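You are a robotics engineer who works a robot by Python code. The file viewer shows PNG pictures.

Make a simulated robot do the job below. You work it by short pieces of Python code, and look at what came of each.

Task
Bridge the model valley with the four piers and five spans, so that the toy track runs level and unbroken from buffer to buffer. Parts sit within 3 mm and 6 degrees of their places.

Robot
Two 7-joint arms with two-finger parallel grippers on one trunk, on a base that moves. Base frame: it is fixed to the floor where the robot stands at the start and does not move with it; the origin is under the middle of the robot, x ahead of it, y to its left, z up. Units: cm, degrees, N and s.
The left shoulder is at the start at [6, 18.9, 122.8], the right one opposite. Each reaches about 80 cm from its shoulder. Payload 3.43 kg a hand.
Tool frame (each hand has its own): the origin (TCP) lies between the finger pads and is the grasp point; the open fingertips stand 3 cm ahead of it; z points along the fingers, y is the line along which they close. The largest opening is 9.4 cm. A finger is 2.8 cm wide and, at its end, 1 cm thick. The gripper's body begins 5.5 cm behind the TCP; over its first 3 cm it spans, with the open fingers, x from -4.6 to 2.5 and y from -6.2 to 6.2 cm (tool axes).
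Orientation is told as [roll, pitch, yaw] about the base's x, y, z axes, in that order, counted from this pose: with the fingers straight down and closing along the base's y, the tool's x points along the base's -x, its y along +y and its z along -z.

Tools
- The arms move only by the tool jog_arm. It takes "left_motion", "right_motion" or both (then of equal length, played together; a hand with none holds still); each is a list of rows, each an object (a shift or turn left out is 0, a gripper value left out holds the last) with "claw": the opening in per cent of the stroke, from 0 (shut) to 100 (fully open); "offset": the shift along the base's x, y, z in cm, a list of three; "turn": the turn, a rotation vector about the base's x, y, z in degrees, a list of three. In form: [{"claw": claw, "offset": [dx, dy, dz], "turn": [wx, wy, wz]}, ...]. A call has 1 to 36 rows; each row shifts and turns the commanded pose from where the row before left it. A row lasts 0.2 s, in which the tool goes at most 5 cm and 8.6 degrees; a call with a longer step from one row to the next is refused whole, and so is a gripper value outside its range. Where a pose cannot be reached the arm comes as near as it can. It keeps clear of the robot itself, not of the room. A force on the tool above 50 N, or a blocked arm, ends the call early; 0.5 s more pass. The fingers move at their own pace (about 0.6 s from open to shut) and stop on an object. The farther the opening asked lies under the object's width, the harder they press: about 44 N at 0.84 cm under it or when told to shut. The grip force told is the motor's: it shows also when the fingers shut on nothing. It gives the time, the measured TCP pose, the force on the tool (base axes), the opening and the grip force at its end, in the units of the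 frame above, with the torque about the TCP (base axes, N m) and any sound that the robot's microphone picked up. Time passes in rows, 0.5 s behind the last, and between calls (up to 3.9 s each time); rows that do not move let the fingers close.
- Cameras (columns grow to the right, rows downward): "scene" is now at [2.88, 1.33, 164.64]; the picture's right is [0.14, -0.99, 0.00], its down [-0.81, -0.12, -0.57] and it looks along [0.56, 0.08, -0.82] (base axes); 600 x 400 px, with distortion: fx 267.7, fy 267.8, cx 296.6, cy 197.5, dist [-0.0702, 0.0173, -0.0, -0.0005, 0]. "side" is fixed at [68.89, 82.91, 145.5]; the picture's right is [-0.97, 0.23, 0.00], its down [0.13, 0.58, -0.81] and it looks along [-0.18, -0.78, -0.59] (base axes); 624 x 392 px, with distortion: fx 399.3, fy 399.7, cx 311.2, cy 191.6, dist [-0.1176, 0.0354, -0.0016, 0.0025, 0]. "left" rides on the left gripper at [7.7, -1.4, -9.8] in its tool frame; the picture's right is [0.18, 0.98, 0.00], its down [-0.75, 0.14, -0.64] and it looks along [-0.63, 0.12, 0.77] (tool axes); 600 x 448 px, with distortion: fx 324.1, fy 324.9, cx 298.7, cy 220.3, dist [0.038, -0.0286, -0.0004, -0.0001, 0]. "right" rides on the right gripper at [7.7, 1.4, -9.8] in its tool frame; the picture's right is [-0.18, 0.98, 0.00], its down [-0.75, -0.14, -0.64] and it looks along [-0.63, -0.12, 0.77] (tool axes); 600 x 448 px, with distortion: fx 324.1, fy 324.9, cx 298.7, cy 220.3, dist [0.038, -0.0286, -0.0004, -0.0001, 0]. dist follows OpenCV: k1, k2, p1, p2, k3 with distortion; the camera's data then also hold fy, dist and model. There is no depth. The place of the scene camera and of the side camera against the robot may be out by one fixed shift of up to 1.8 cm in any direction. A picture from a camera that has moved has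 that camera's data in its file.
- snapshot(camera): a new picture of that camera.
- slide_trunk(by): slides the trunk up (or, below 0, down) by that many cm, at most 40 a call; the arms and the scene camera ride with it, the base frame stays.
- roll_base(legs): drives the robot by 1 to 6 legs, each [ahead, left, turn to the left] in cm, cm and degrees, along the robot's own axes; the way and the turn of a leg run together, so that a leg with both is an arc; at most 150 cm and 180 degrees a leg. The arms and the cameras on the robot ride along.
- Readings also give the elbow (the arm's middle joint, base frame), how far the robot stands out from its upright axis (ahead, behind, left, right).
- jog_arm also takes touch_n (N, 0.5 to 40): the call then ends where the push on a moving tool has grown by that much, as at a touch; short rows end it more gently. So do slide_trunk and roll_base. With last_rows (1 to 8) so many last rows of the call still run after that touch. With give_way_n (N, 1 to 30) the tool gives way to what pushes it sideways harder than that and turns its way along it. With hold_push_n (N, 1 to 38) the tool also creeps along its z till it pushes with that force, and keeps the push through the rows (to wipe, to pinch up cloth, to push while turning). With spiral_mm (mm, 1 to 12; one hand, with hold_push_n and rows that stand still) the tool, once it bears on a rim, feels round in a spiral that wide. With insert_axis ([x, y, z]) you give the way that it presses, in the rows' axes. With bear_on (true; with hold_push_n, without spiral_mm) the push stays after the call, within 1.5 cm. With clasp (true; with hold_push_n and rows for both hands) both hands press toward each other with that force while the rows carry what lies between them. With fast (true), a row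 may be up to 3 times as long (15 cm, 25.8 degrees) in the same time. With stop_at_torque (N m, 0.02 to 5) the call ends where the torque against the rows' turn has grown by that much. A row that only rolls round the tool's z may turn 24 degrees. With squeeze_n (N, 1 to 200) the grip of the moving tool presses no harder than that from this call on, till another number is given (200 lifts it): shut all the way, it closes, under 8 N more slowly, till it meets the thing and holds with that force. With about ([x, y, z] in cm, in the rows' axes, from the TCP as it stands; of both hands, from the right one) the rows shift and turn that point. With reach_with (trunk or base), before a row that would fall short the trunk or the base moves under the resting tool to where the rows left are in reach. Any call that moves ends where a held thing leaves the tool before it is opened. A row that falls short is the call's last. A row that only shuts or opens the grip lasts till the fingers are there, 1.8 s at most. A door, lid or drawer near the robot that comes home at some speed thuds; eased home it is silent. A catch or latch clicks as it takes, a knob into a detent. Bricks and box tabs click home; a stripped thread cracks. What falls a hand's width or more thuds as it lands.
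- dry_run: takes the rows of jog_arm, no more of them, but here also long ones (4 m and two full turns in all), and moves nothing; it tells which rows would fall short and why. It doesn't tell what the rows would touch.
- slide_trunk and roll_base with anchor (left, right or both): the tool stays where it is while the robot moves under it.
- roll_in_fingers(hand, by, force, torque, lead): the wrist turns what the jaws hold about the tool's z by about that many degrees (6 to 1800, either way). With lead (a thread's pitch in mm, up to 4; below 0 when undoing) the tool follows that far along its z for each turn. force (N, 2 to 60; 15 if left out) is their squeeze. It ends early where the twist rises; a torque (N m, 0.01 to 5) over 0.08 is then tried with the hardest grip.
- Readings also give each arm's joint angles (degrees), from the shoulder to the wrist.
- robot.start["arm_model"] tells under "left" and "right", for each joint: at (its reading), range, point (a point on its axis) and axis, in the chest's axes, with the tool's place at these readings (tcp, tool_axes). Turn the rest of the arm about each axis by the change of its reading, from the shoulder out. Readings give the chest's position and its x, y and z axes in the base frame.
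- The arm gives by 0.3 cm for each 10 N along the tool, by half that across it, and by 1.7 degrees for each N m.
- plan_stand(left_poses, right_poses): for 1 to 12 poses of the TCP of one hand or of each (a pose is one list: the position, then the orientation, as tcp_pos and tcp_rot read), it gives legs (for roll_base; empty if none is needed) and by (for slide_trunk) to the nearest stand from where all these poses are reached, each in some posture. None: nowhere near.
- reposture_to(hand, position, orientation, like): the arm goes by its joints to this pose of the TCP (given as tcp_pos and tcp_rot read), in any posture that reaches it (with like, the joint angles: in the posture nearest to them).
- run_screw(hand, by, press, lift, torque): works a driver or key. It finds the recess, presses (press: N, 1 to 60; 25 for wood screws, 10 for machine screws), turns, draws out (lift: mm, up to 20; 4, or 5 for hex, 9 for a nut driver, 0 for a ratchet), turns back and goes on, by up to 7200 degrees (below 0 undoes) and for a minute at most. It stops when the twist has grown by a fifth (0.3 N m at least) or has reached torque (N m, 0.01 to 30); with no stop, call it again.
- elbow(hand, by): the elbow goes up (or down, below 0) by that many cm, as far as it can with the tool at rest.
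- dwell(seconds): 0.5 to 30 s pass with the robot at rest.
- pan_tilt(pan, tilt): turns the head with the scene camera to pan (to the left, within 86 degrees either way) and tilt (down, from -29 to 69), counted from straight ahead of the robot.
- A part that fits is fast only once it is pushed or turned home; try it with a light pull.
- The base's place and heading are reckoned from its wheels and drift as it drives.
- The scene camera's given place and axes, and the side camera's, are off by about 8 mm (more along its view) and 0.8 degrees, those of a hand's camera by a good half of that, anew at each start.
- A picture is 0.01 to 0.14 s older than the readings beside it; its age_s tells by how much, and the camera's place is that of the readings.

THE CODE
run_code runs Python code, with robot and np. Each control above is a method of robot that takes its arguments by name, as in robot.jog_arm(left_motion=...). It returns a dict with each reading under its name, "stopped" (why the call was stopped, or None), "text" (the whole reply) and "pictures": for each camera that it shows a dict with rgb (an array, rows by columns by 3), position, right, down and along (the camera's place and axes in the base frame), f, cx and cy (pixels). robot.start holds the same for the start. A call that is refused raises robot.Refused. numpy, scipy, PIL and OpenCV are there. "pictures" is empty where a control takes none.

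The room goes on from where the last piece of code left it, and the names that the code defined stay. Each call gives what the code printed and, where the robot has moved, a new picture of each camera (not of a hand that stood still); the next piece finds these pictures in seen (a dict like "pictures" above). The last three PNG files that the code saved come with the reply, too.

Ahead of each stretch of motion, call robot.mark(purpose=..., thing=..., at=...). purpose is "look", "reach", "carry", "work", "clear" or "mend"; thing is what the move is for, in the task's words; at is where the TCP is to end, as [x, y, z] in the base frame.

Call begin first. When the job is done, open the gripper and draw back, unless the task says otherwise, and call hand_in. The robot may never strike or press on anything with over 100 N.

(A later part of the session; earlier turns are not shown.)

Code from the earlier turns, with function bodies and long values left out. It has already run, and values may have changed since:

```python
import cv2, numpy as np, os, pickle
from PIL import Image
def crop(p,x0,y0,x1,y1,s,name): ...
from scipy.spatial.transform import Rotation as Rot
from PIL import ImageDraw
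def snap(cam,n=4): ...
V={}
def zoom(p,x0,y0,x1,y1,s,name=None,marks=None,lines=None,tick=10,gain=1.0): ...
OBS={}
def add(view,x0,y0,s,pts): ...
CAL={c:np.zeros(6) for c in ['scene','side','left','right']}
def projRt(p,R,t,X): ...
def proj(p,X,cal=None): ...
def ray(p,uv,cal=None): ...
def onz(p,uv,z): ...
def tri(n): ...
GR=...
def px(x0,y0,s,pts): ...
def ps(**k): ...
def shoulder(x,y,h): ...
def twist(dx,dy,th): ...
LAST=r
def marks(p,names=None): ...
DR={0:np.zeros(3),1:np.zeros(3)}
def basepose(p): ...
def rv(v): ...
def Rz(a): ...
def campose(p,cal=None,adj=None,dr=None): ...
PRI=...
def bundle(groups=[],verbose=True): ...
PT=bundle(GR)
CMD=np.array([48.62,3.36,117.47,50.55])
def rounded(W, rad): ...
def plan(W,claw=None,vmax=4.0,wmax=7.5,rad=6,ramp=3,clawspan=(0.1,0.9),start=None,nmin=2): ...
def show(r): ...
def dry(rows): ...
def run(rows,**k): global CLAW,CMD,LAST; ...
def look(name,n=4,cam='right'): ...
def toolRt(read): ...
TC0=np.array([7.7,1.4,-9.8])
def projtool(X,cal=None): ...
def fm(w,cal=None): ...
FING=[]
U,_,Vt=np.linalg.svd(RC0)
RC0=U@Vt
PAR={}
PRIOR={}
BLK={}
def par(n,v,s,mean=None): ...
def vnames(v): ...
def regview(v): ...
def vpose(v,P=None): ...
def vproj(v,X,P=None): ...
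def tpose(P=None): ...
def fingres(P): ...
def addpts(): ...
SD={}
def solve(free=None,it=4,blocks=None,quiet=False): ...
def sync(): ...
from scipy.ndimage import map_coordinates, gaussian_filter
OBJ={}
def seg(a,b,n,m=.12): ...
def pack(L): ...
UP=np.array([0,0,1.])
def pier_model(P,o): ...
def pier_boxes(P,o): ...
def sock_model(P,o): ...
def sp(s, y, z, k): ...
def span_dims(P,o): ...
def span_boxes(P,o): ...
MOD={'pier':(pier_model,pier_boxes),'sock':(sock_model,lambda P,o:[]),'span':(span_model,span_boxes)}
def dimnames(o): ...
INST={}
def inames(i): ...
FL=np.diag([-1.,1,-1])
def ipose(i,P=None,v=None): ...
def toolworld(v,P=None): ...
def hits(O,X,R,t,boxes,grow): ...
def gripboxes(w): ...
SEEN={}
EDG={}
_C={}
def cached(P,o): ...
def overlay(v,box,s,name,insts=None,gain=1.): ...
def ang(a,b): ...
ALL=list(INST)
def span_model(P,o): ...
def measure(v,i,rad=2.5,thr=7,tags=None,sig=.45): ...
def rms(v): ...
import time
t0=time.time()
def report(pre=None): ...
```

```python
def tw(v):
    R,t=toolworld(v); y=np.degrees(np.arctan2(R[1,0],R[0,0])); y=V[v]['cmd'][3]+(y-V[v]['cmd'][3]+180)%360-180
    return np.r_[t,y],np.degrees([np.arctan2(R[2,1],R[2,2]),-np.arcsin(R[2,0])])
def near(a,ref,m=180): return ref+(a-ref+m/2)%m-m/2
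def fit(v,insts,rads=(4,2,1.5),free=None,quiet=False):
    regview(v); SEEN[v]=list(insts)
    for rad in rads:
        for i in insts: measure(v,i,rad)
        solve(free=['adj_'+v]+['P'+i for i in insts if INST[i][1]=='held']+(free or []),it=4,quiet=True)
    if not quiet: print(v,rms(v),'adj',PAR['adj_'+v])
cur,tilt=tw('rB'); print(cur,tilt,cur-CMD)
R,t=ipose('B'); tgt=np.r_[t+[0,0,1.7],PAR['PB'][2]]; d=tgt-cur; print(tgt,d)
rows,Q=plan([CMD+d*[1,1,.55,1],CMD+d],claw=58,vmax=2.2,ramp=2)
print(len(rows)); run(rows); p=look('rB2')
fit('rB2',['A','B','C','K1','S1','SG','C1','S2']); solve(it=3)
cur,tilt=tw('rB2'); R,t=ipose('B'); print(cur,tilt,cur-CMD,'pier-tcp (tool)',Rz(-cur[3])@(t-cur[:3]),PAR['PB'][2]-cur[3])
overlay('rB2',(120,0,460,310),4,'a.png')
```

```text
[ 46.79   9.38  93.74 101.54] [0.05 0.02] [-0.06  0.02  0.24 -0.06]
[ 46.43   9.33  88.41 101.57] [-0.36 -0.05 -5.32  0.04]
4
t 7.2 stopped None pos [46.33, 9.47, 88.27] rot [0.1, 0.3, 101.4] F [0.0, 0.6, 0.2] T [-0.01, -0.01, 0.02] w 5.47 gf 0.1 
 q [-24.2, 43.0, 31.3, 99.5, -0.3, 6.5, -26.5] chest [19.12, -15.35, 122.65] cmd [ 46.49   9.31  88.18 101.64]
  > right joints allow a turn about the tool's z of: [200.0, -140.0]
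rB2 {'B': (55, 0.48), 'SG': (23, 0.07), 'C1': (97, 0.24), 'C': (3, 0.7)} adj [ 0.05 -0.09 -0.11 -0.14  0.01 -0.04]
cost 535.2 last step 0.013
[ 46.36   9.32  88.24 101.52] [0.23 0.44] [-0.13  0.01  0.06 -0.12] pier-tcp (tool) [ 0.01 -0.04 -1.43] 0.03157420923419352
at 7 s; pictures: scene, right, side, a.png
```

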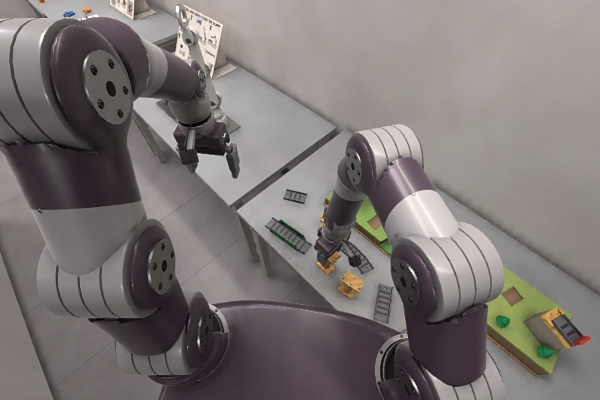

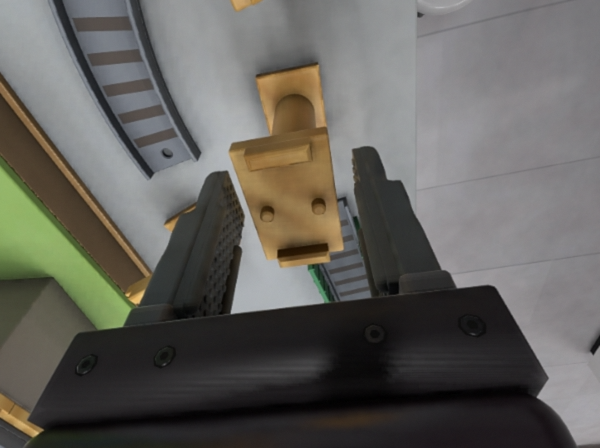

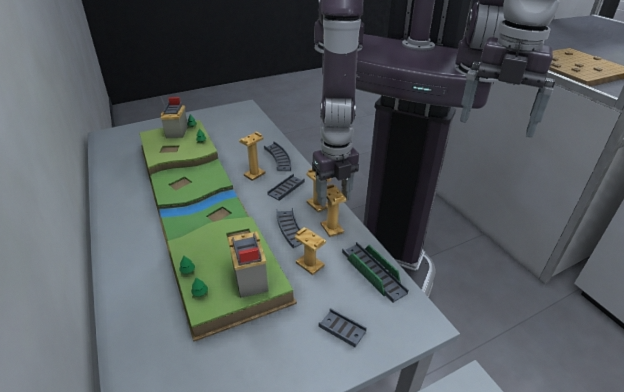

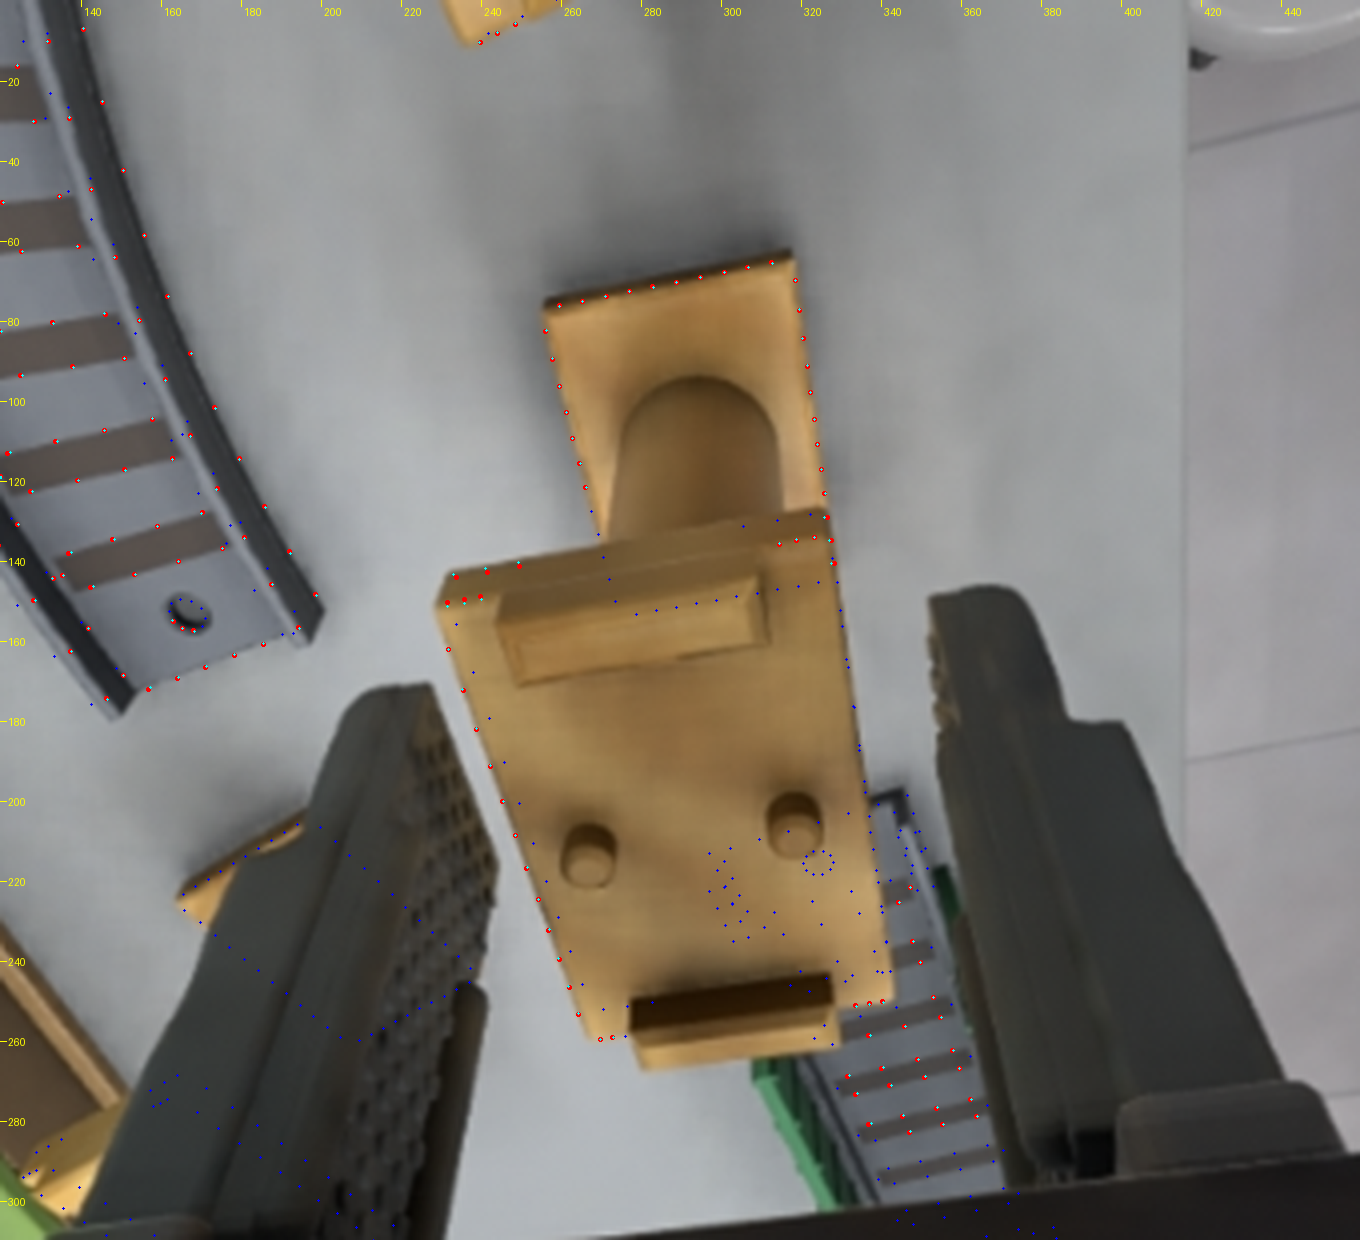

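```python
PRIOR['dpier'][0][2]=.62; PRIOR['dpier'][1][2]=.01; PAR['dpier'][2]=.62
r=run([dict(claw=0)],squeeze_n=25)
p=look('rB3')
def hold(o,v):
    # make a held instance from the table pose as seen in view v
    i=o+'h'; Ru,tu=toolworld(v); R,t=ipose(o); Rl=Ru.T@R; tl=Ru.T@(t-tu); y=np.degrees(np.arctan2(Rl[1,0],Rl[0,0]))
    w=Rot.from_matrix(Rl@Rz(-y)).as_rotvec(degrees=True)
    INST[i]=(o,'held'); par('P'+i,[*tl,y,w[0],w[1]],[.3,.3,.3,2,1,1]); return i
fit('rB3',['A','C','SG','C1'])
hold('B','rB3'); print(PAR['PBh'])
fit('rB3',['A','C','SG','C1','Bh']); print(PAR['PBh'],SD['PBh'],tw('rB3'))
overlay('rB3',(170,40,420,300),4,'a.png',['Bh'])
rows,Q=plan([CMD+[0.3,0,7.5,0],[66,2,97,70],[85.25,-15.05,97,35.7],[85.25,-15.05,94.8,35.7]],rad=5)
print(len(rows)); dry(rows)
```

```text
t 8.6 stopped None pos [46.35, 9.52, 88.25] rot [0.0, 0.3, 101.4] F [-0.7, -0.4, -0.8] T [0.01, -0.01, 0.02] w 3.73 gf 21.3 
 q [-24.2, 43.0, 31.3, 99.4, -1.4, 6.5, -25.3] chest [19.14, -15.35, 122.65] cmd [ 46.49   9.31  88.18 101.64]
  > right joints allow a turn about the tool's z of: [200.0, -140.0]
rB3 {'A': (10, 0.48), 'C': (3, 0.08), 'SG': (10, 0.53), 'C1': (97, 0.13)} adj [-0.03  0.1  -0.09 -0.16 -0.06  0.01]
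[-0.01 -0.03 -1.4   0.07 -0.02 -0.41]
rB3 {'A': (10, 0.49), 'C': (3, 0.09), 'SG': (5, 0.16), 'C1': (97, 0.13), 'Bh': (47, 0.38)} adj [-0.03  0.1  -0.08 -0.16 -0.05  0.  ]
[-0.05 -0.03 -1.38 -0.06 -0.04 -0.37] [0.01 0.01 0.02 0.14 0.07 0.06] (array([ 46.37,   9.35,  88.21, 101.47]), array([0.03, 0.4 ]))
16
dry: every row is in reach
at 9 s; pictures: scene, right, side, a.png
```

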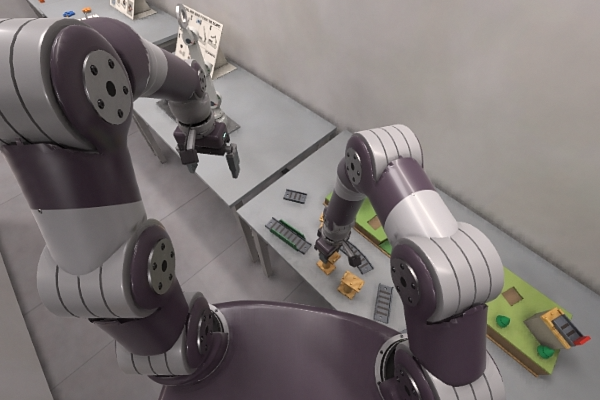

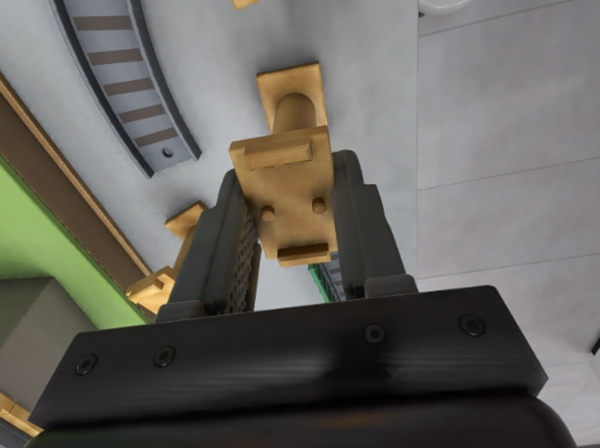

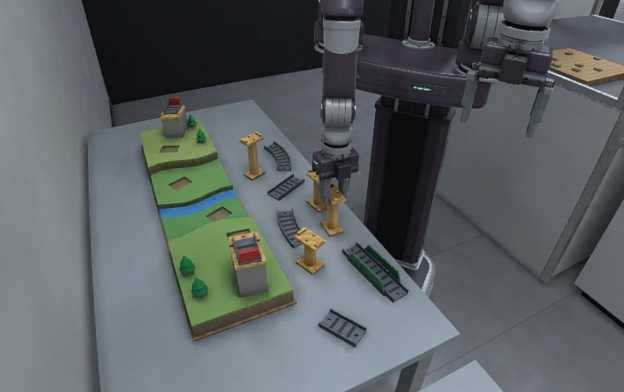

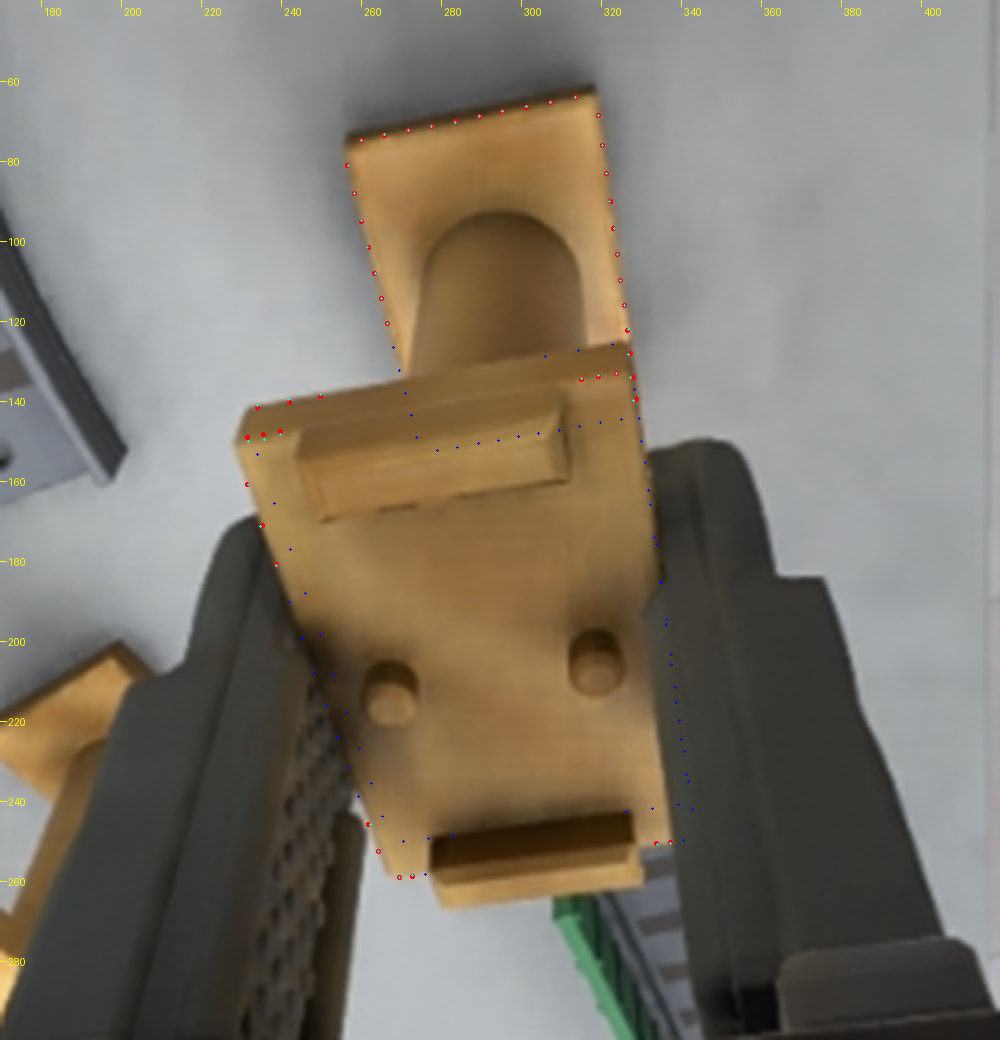

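```python
robot.mark(purpose='carry',thing='pier',at=[85.25,-15.05,90.4])
run(rows); p=look('hB')
ONT=['A','C','D','S1','S2','SG','C1','C2']; SK=['K1','K2','K3','K4']
def rel(v,i,k):
    # foot of held pier i against socket k: offset (world), in socket axes, yaw
    R,t=ipose(i,PAR,v); o=INST[i][0]; foot=t+R@[0,0,-PAR['H'+o][0]]; Rk,tk=ipose(k)
    dy=near(np.degrees(np.arctan2(R[1,0],R[0,0]))-PAR['P'+k][3],0); tl=Rk.T@R[:,2]
    print('foot - socket (socket axes)',Rk.T@(foot-tk),'yaw',round(dy,2),'lean',np.degrees(tl[:2]))
    return foot-tk,dy
fit('hB',['Bh','K3','K2','K4']); solve(it=3); print(tw('hB'),PAR['PBh'],PAR['PK3'],SD['PK3']); rel('hB','Bh','K3')
overlay('hB',(220,10,380,170),7,'a.png')
```

```text
t 12.7 stopped None pos [85.19, -14.81, 94.88] rot [-0.3, 0.2, 35.6] F [-0.9, -0.2, -0.6] T [0.02, 0.01, 0.01] w 3.73 gf 21.1 
 q [40.9, 53.5, 15.3, 73.4, -0.3, 37.8, -25.9] chest [19.27, -15.57, 122.76] cmd [ 85.25 -15.05  94.8   35.7 ]
  > right joints allow a turn about the tool's z of: [190.0, -140.0]
hB {'Bh': (47, 0.26), 'K3': (14, 0.53), 'K2': (31, 0.18), 'K4': (36, 0.21)} adj [ 0.08  0.11  0.07 -0.12 -0.01  0.02]
cost 620.4 last step 0.007
(array([ 85.27, -14.89,  94.92,  35.86]), array([-0.12,  0.04])) [-0.07 -0.03 -1.36 -0.1   0.01 -0.44] [ 85.15 -15.06  78.52  35.8 ] [0.12 0.11 0.15 0.37]
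foot - socket (socket axes) [0.2  0.01 3.89] yaw -0.04 lean [-0.4   0.11]
at 13 s; pictures: scene, right, side, a.png
```

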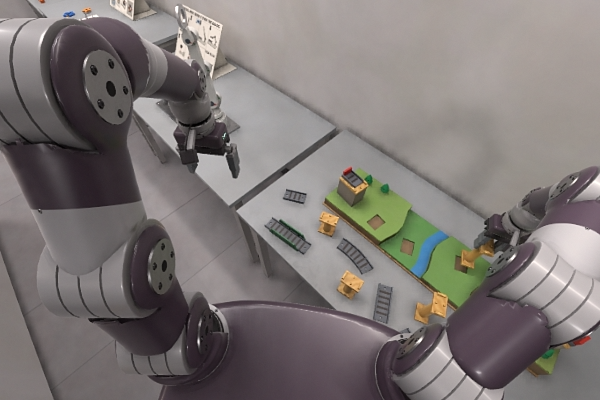

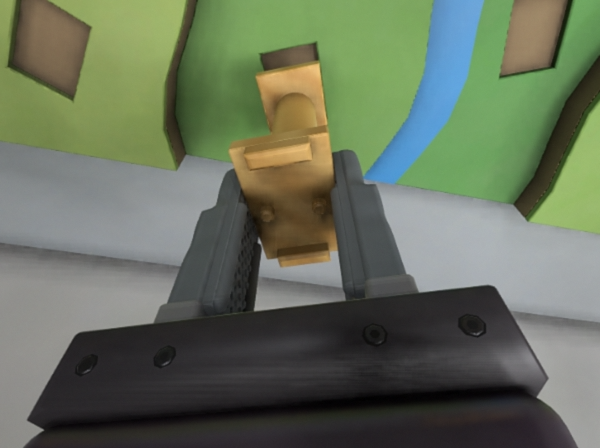

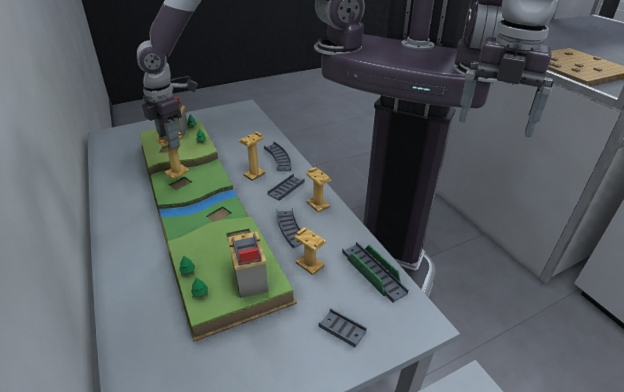

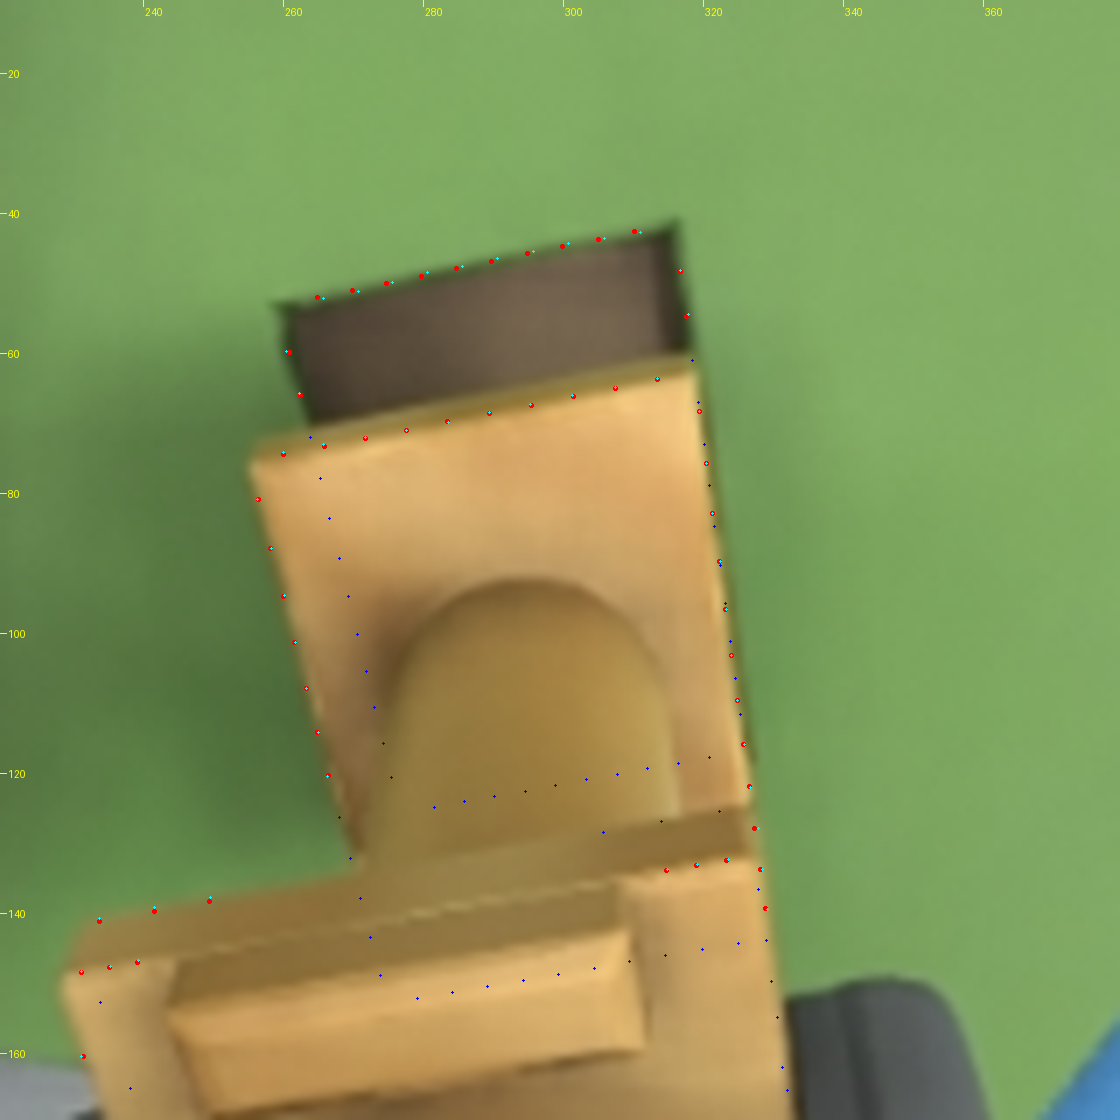

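```python
e,dy=rel('hB','Bh','K3')
d=np.r_[-e[:2],-(e[2]-.6),-dy]
rows,Q=plan([CMD+d*[1,1,.6,1],CMD+d],vmax=1.6,ramp=2); print(len(rows))
run(rows); p=look('hB2'); fit('hB2',['Bh','K3','K2','K4']); solve(it=3); print(tw('hB2'),PAR['PBh'],PAR['PK3']); e,dy=rel('hB2','Bh','K3')
overlay('hB2',(235,45,345,145),9,'a.png')
```

```text
foot - socket (socket axes) [0.2  0.01 3.89] yaw -0.04 lean [-0.4   0.11]
4
t 14.1 stopped None pos [84.97, -15.18, 91.49] rot [-0.2, 0.2, 35.6] F [1.2, 0.3, -0.8] T [0.0, -0.01, -0.01] w 3.73 gf 21.6 
 q [41.2, 57.6, 16.2, 71.3, -0.3, 34.9, -26.1] chest [19.26, -15.57, 122.76] cmd [ 85.09 -15.18  91.51  35.74]
  > right joints allow a turn about the tool's z of: [190.0, -140.0]
hB2 {'Bh': (47, 0.22), 'K2': (31, 0.15), 'K4': (26, 0.19)} adj [ 0.02 -0.05  0.01  0.01  0.02  0.1 ]
cost 638.4 last step 0.002
(array([ 85.03, -15.12,  91.54,  35.79]), array([-0.09,  0.15])) [-0.07 -0.03 -1.36 -0.07  0.03 -0.45] [ 85.14 -15.04  78.53  35.83]
foot - socket (socket axes) [-0.15 -0.04  0.5 ] yaw -0.1 lean [-0.3   0.05]
at 14 s; pictures: scene, right, side, a.png
```

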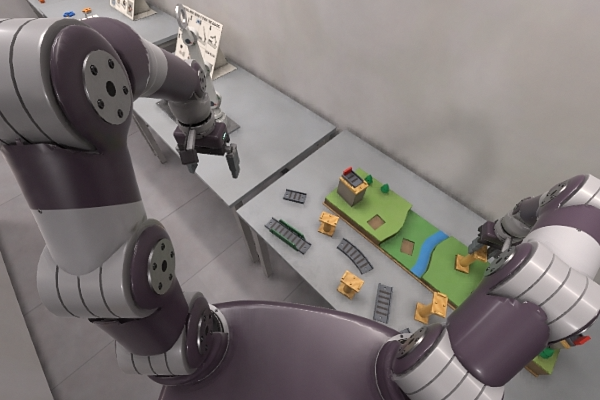

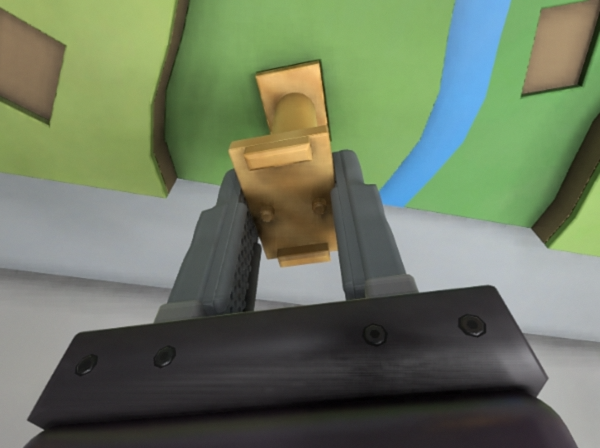

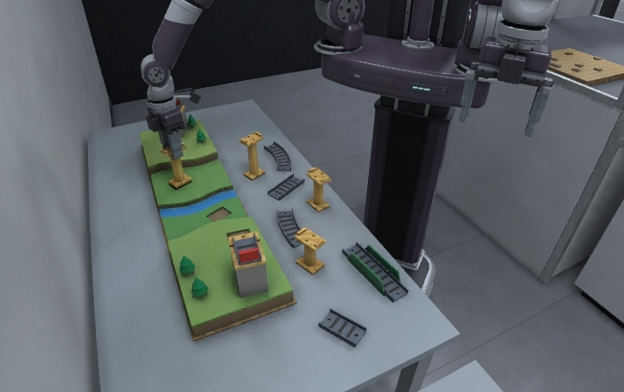

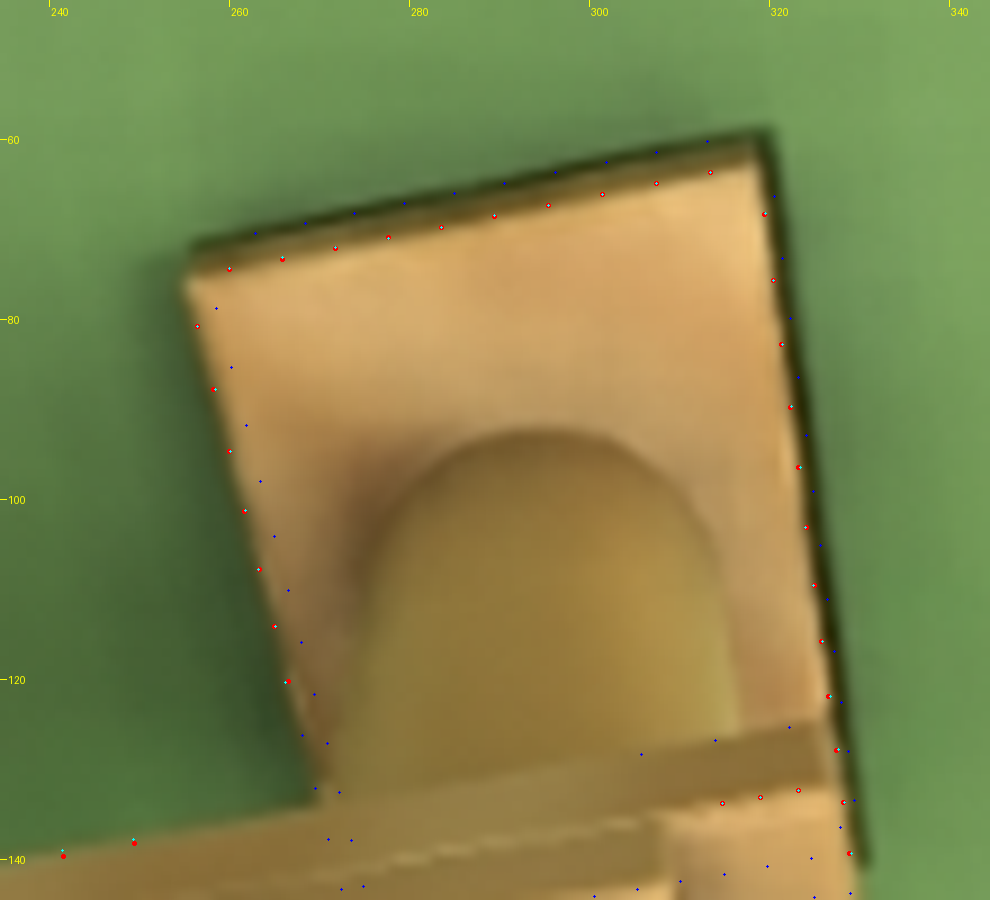

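```python
def down(dxy,dz,dyaw=0.,touch=4,step=.25):
    n=int(np.ceil(abs(dz)/step))
    rows=[dict(offset=[0.,0.,dz/n]) for i in range(n)]
    rows[0]['offset'][:2]=[float(dxy[0]),float(dxy[1])]; rows[0]['offset'][2]*=.4; rows[0]['turn']=[0.,0.,float(dyaw)]
    return run(rows,touch_n=touch)
r=down(-e[:2]*.85,-1.75)
p=look('hB3'); fit('hB3',['Bh','K2','K4']); print(tw('hB3'),PAR['PBh']); e,dy=rel('hB3','Bh','K3')
SEEN['hB3'].append('K3')
overlay('hB3',(235,45,345,145),9,'a.png')
```

```text
t 16.0 stopped stopped in row 7 (right hand): the force on the tool changed by as much as was asked; the commanded pose now lies on the row's line, as far along as the tool got pos [85.09, -15.06, 90.59] rot [-0.2, 0.2, 35.7] F [-0.3, 0.6, 0.8] T [-0.01, -0.04, 0.04] w 3.73 gf 21.4 
 q [41.0, 59.1, 16.3, 70.2, -0.3, 34.3, -26.0] chest [19.25, -15.57, 122.76] cmd [ 85.09 -15.06  90.59  35.7 ]
  > right joints allow a turn about the tool's z of: [190.0, -140.0]
  > stopped in row 7 (right hand): the force on the tool changed by as much as was asked; the commanded pose now lies on the row's line, as far along as the tool got
hB3 {'Bh': (47, 0.22), 'K2': (26, 0.12), 'K4': (22, 0.19)} adj [-0.    0.1  -0.11  0.06  0.01 -0.03]
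(array([ 85.09, -15.  ,  90.53,  35.86]), array([-0.07,  0.08])) [-0.07 -0.03 -1.36 -0.06  0.04 -0.46]
foot - socket (socket axes) [-0.01  0.03 -0.51] yaw -0.03 lean [-0.38  0.03]
at 16 s; pictures: scene, right, side, a.png
```

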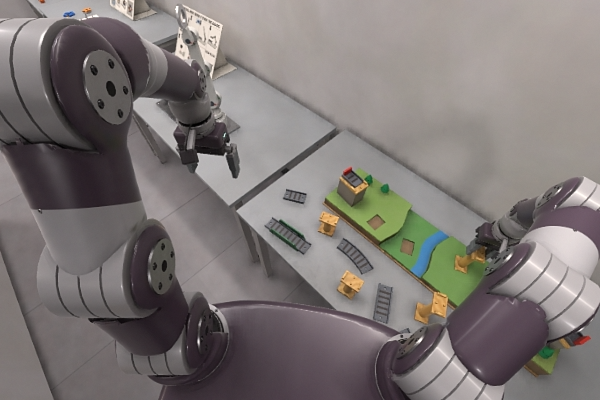

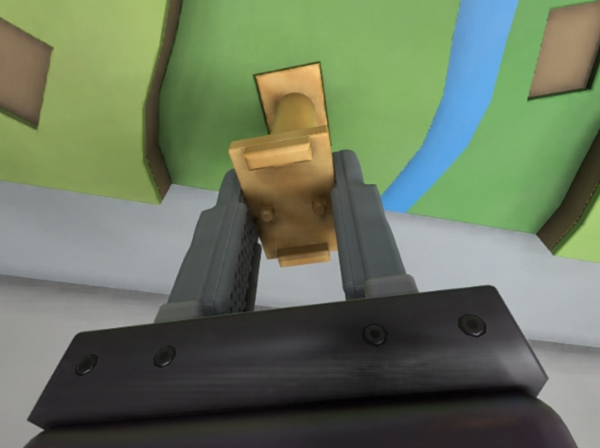

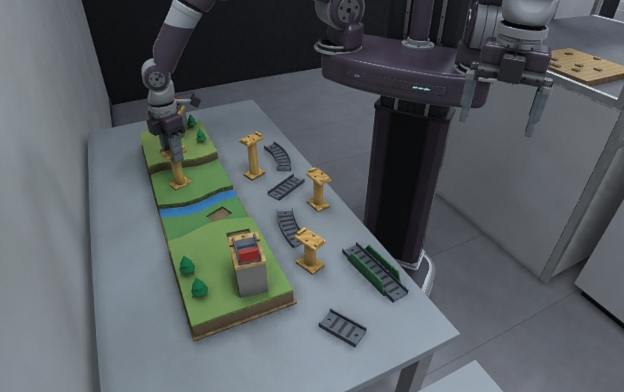

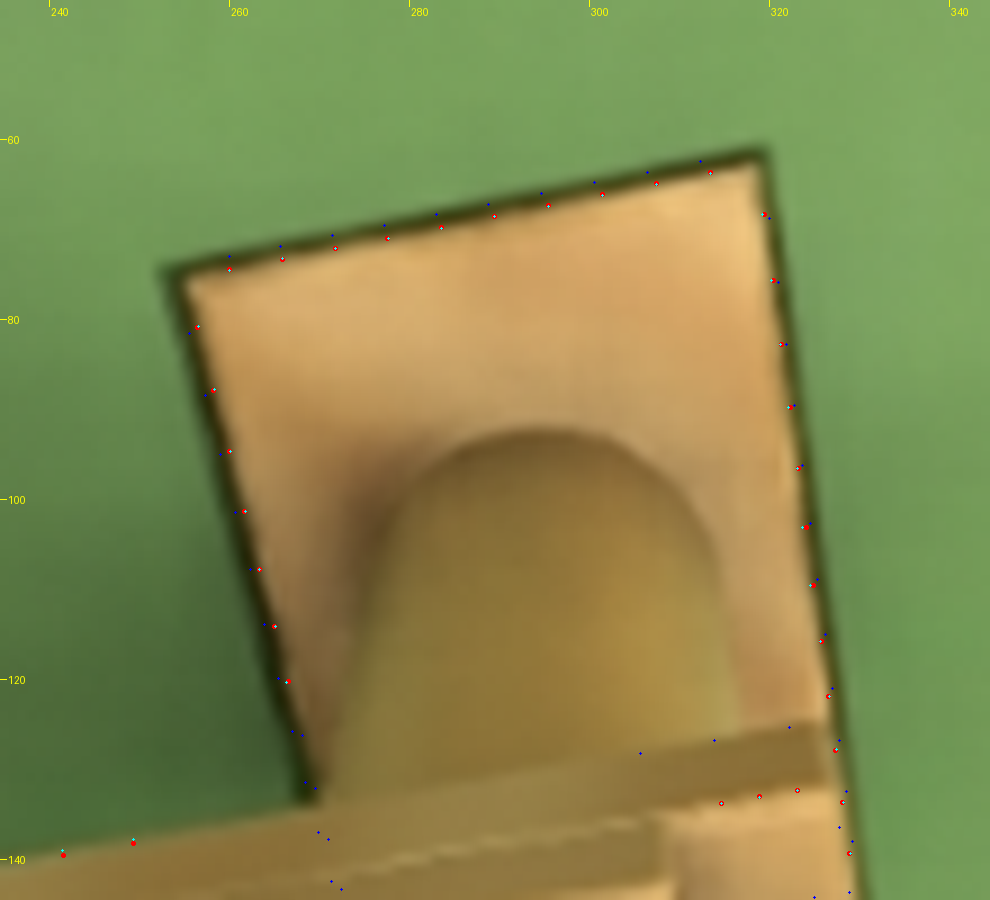

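```python
def release(claw,up,thing):
    robot.mark(purpose='clear',thing=thing,at=[float(a) for a in CMD[:3]+[0,0,up]])
    rows,Q=plan([CMD+[0,0,up,0]],vmax=2.2,ramp=2)
    return run([dict(claw=float(claw))]+rows)
def placed(o,v):
    R,t=ipose(o+'h',PAR,v); i=o+'p'; INST[i]=(o,'free'); par('P'+i,[*t,np.degrees(np.arctan2(R[1,0],R[0,0])),0,0],[.3,.3,.15,2,.15,.15]); return i
placed('B','hB3')
release(58,4,'pier'); p=look('cB'); fit('cB',['Bp','K2','K4'],free=['PBp']); solve(it=3); print(PAR['PBp'],PAR['PK3'])
```

```text
t 17.7 stopped None pos [85.07, -15.05, 94.65] rot [-0.2, 0.3, 35.7] F [1.0, 0.3, 1.5] T [0.02, 0.0, 0.03] w 5.42 gf 0.0 
 q [41.0, 53.6, 15.7, 73.2, -0.3, 37.5, -26.0] chest [19.26, -15.57, 122.76] cmd [ 85.09 -15.06  94.59  35.7 ]
  > right joints allow a turn about the tool's z of: [190.0, -140.0]
cB {'Bp': (55, 0.23), 'K2': (32, 0.1), 'K4': (38, 0.14)} adj [ 0.07 -0.04 -0.   -0.05  0.07  0.02]
cost 671.4 last step 0.001
[ 85.07 -15.06  89.19  35.78   0.08  -0.15] [ 85.12 -15.06  78.53  35.83]
at 18 s; pictures: scene, right, side
```

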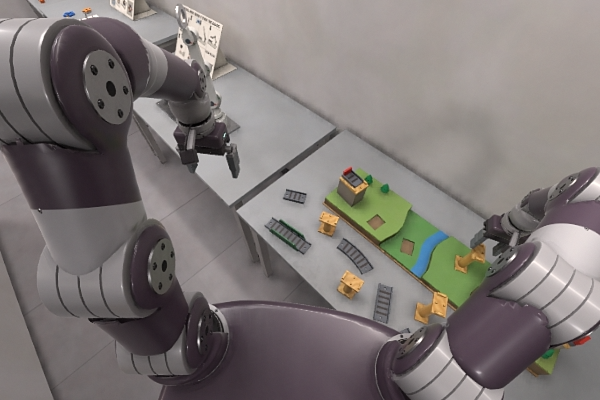

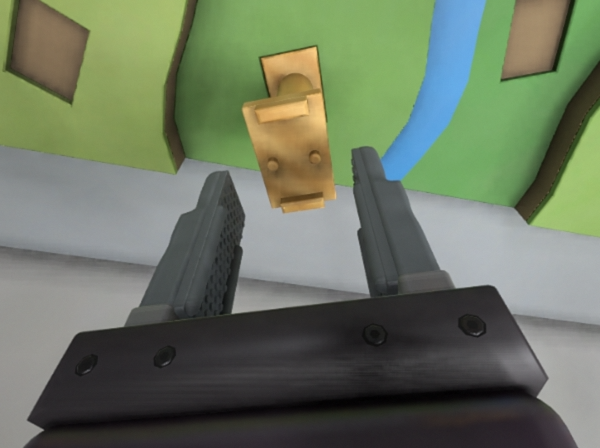

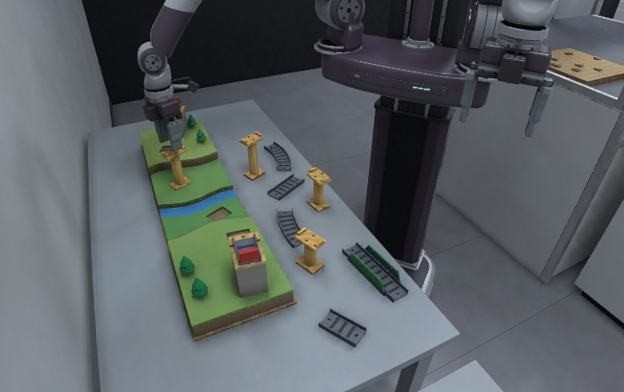

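```python
def capof(o): return ipose(o)[1]
t=capof('D'); print(t,PAR['PD'])
robot.mark(purpose='reach',thing='pier',at=[float(a) for a in t+[0,0,1.5]])
rows,Q=plan([[74,-17.2,96,36],[t[0],t[1],95,36],[t[0],t[1],93.2,36]],rad=5)
if 'every row' in dry(rows):
    run(rows); p=look('rD'); fit('rD',['D','Bp','K2','K1','S2','C2','C1']); solve(it=3)
    cur,tilt=tw('rD'); print(cur,tilt,cur-CMD,capof('D'),PAR['PD'])
    overlay('rD',(100,0,500,310),3,'a.png')
```

```text
[ 63.44 -19.32  88.28] [ 63.44 -19.32  35.95]
dry: every row is in reach
t 19.8 stopped None pos [63.31, -19.13, 93.29] rot [0.0, 0.1, 35.6] F [0.4, 0.0, 0.4] T [-0.05, -0.03, -0.03] w 5.42 gf 0.1 
 q [42.5, 23.6, 41.8, 113.9, -4.6, 0.7, -23.0] chest [19.25, -15.59, 122.73] cmd [ 63.44 -19.32  93.2   36.  ]
  > right joints allow a turn about the tool's z of: [360.0, -300.0]
rD {'Bp': (16, 0.26), 'S2': (57, 0.25), 'C1': (29, 0.22)} adj [ 0.22 -0.29 -0.12  0.32  0.1   0.24]
cost 678.1 last step 0.0
[ 63.4  -19.26  93.18  35.7 ] [-0.02  0.19] [-0.04  0.07 -0.02 -0.3 ] [ 63.43 -19.3   88.29] [ 63.43 -19.3   35.93]
at 20 s; pictures: scene, right, side, a.png
```

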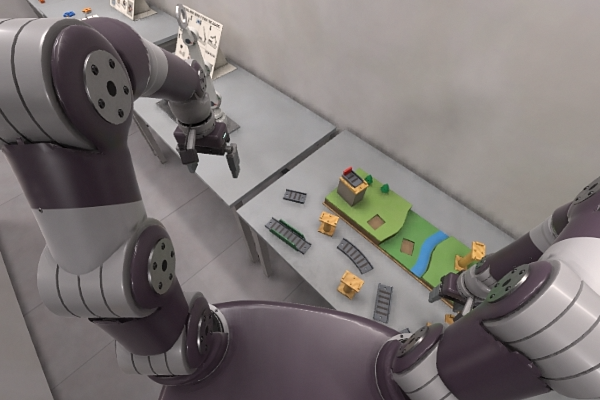

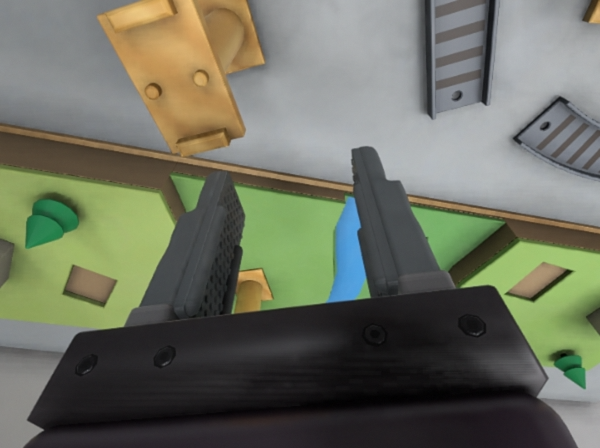

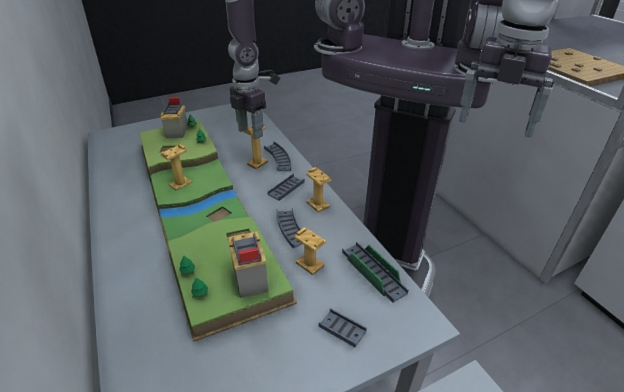

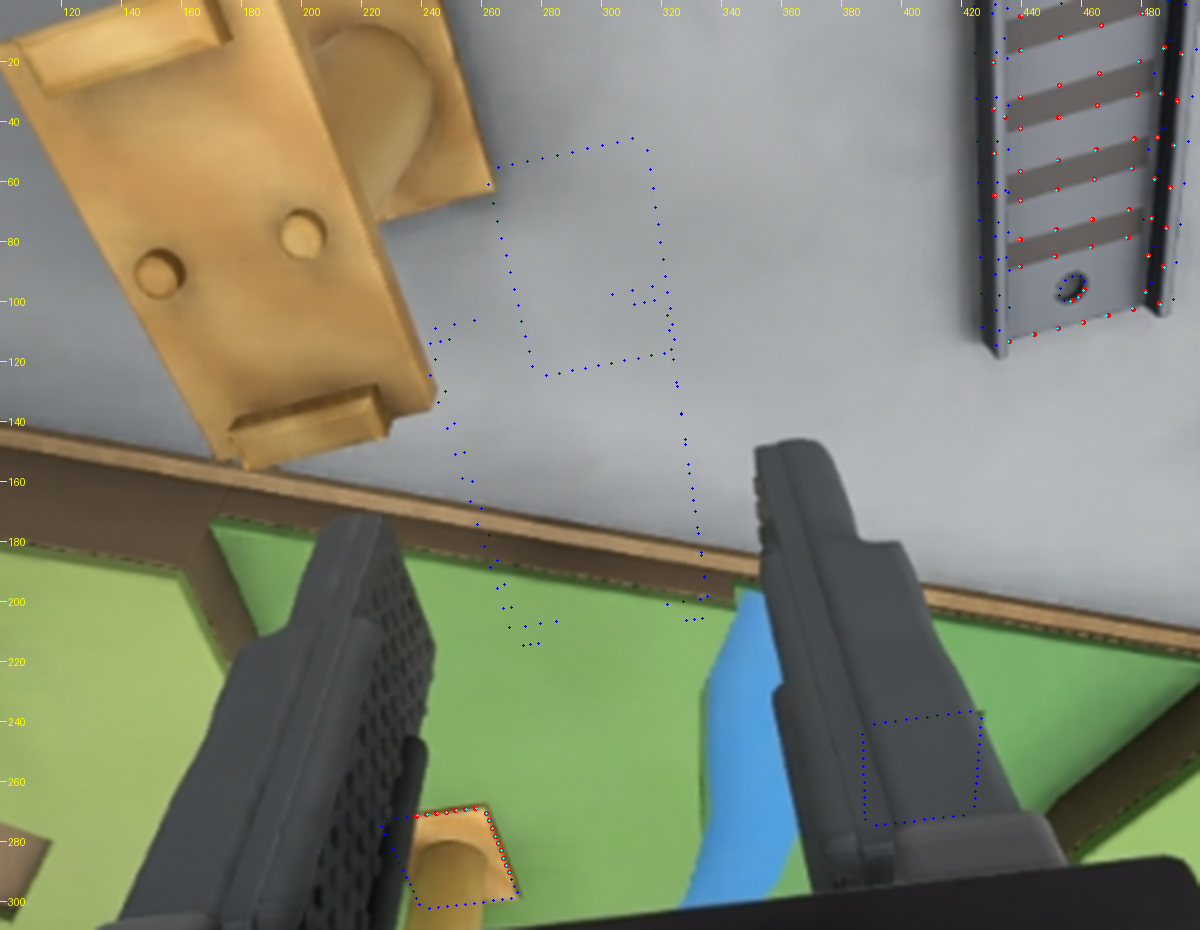

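```python
print(LAST['text'][-400:])
pg=onz(V['rD'],px(100,0,3,[(157,274),(301,235)]),88.29+.35); print(pg,np.linalg.norm(pg[0]-pg[1]))
c=pg.mean(0); INST['D2']=('D','table'); par('PD2',[c[0],c[1],ang(pg[0],pg[1])-90],[2,2,10]); print(PAR['PD2'])
for k in [k for k in BLK if k.startswith('e_rD_')]: BLK.pop(k)
for k in [k for k in EDG if k[0]=='rD']: EDG.pop(k)
fit('rD',['D2','Bp','K4','K1','S2','C1'],free=['PD2']); solve(it=3); print(PAR['PD2'],tw('rD'),PAR['adj_rD'])
overlay('rD',(0,0,600,330),3,'a.png')
p=look('sD',4,'side'); p['stand']=0
a=V['side0']['rgb'].astype(int); b=p['rgb'].astype(int)
im=np.hstack([a[80:360,130:420],b[80:360,130:420]]).astype(np.uint8)
Image.fromarray(im).resize((im.shape[1]*3,im.shape[0]*3),Image.LANCZOS).save('b.png')
```

```text
4.6, 0.7, -23.0]
right_elbow: [59.35, -19.72, 140.75]
right joints allow a turn about the tool's z of: [360.0, -300.0]
trunk travel left (down, up): [-80.0, 19.0]
robot x, y, heading: [19.13, -15.78, 50.4]
stands out: [45.9, 25.3, 31.3, 42.6]
chest position: [19.25, -15.59, 122.73]
chest axes: [[0.6355, 0.7721, -0.0012], [-0.7721, 0.6355, 0.0006], [0.0013, 0.0006, 1.0]]
head pan, tilt: [8.3, 55.2]
[[ 62.58 -26.27  88.64]
 [ 61.19 -24.56  88.64]] 2.1990334029842673
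[ 61.89 -25.41  39.12]
rD {'D2': (46, 0.23), 'Bp': (16, 0.16), 'K4': (44, 0.22), 'S2': (57, 0.13), 'C1': (29, 0.08)} adj [ 0.01 -0.04 -0.01 -0.02 -0.02 -0.04]
cost 694.3 last step 0.004
[ 61.87 -25.41  39.34] (array([ 63.38, -19.25,  93.2 ,  35.67]), array([-0.02,  0.19])) [ 0.01 -0.03  0.01 -0.01  0.01 -0.03]
at 20 s; pictures: a.png, b.png
```

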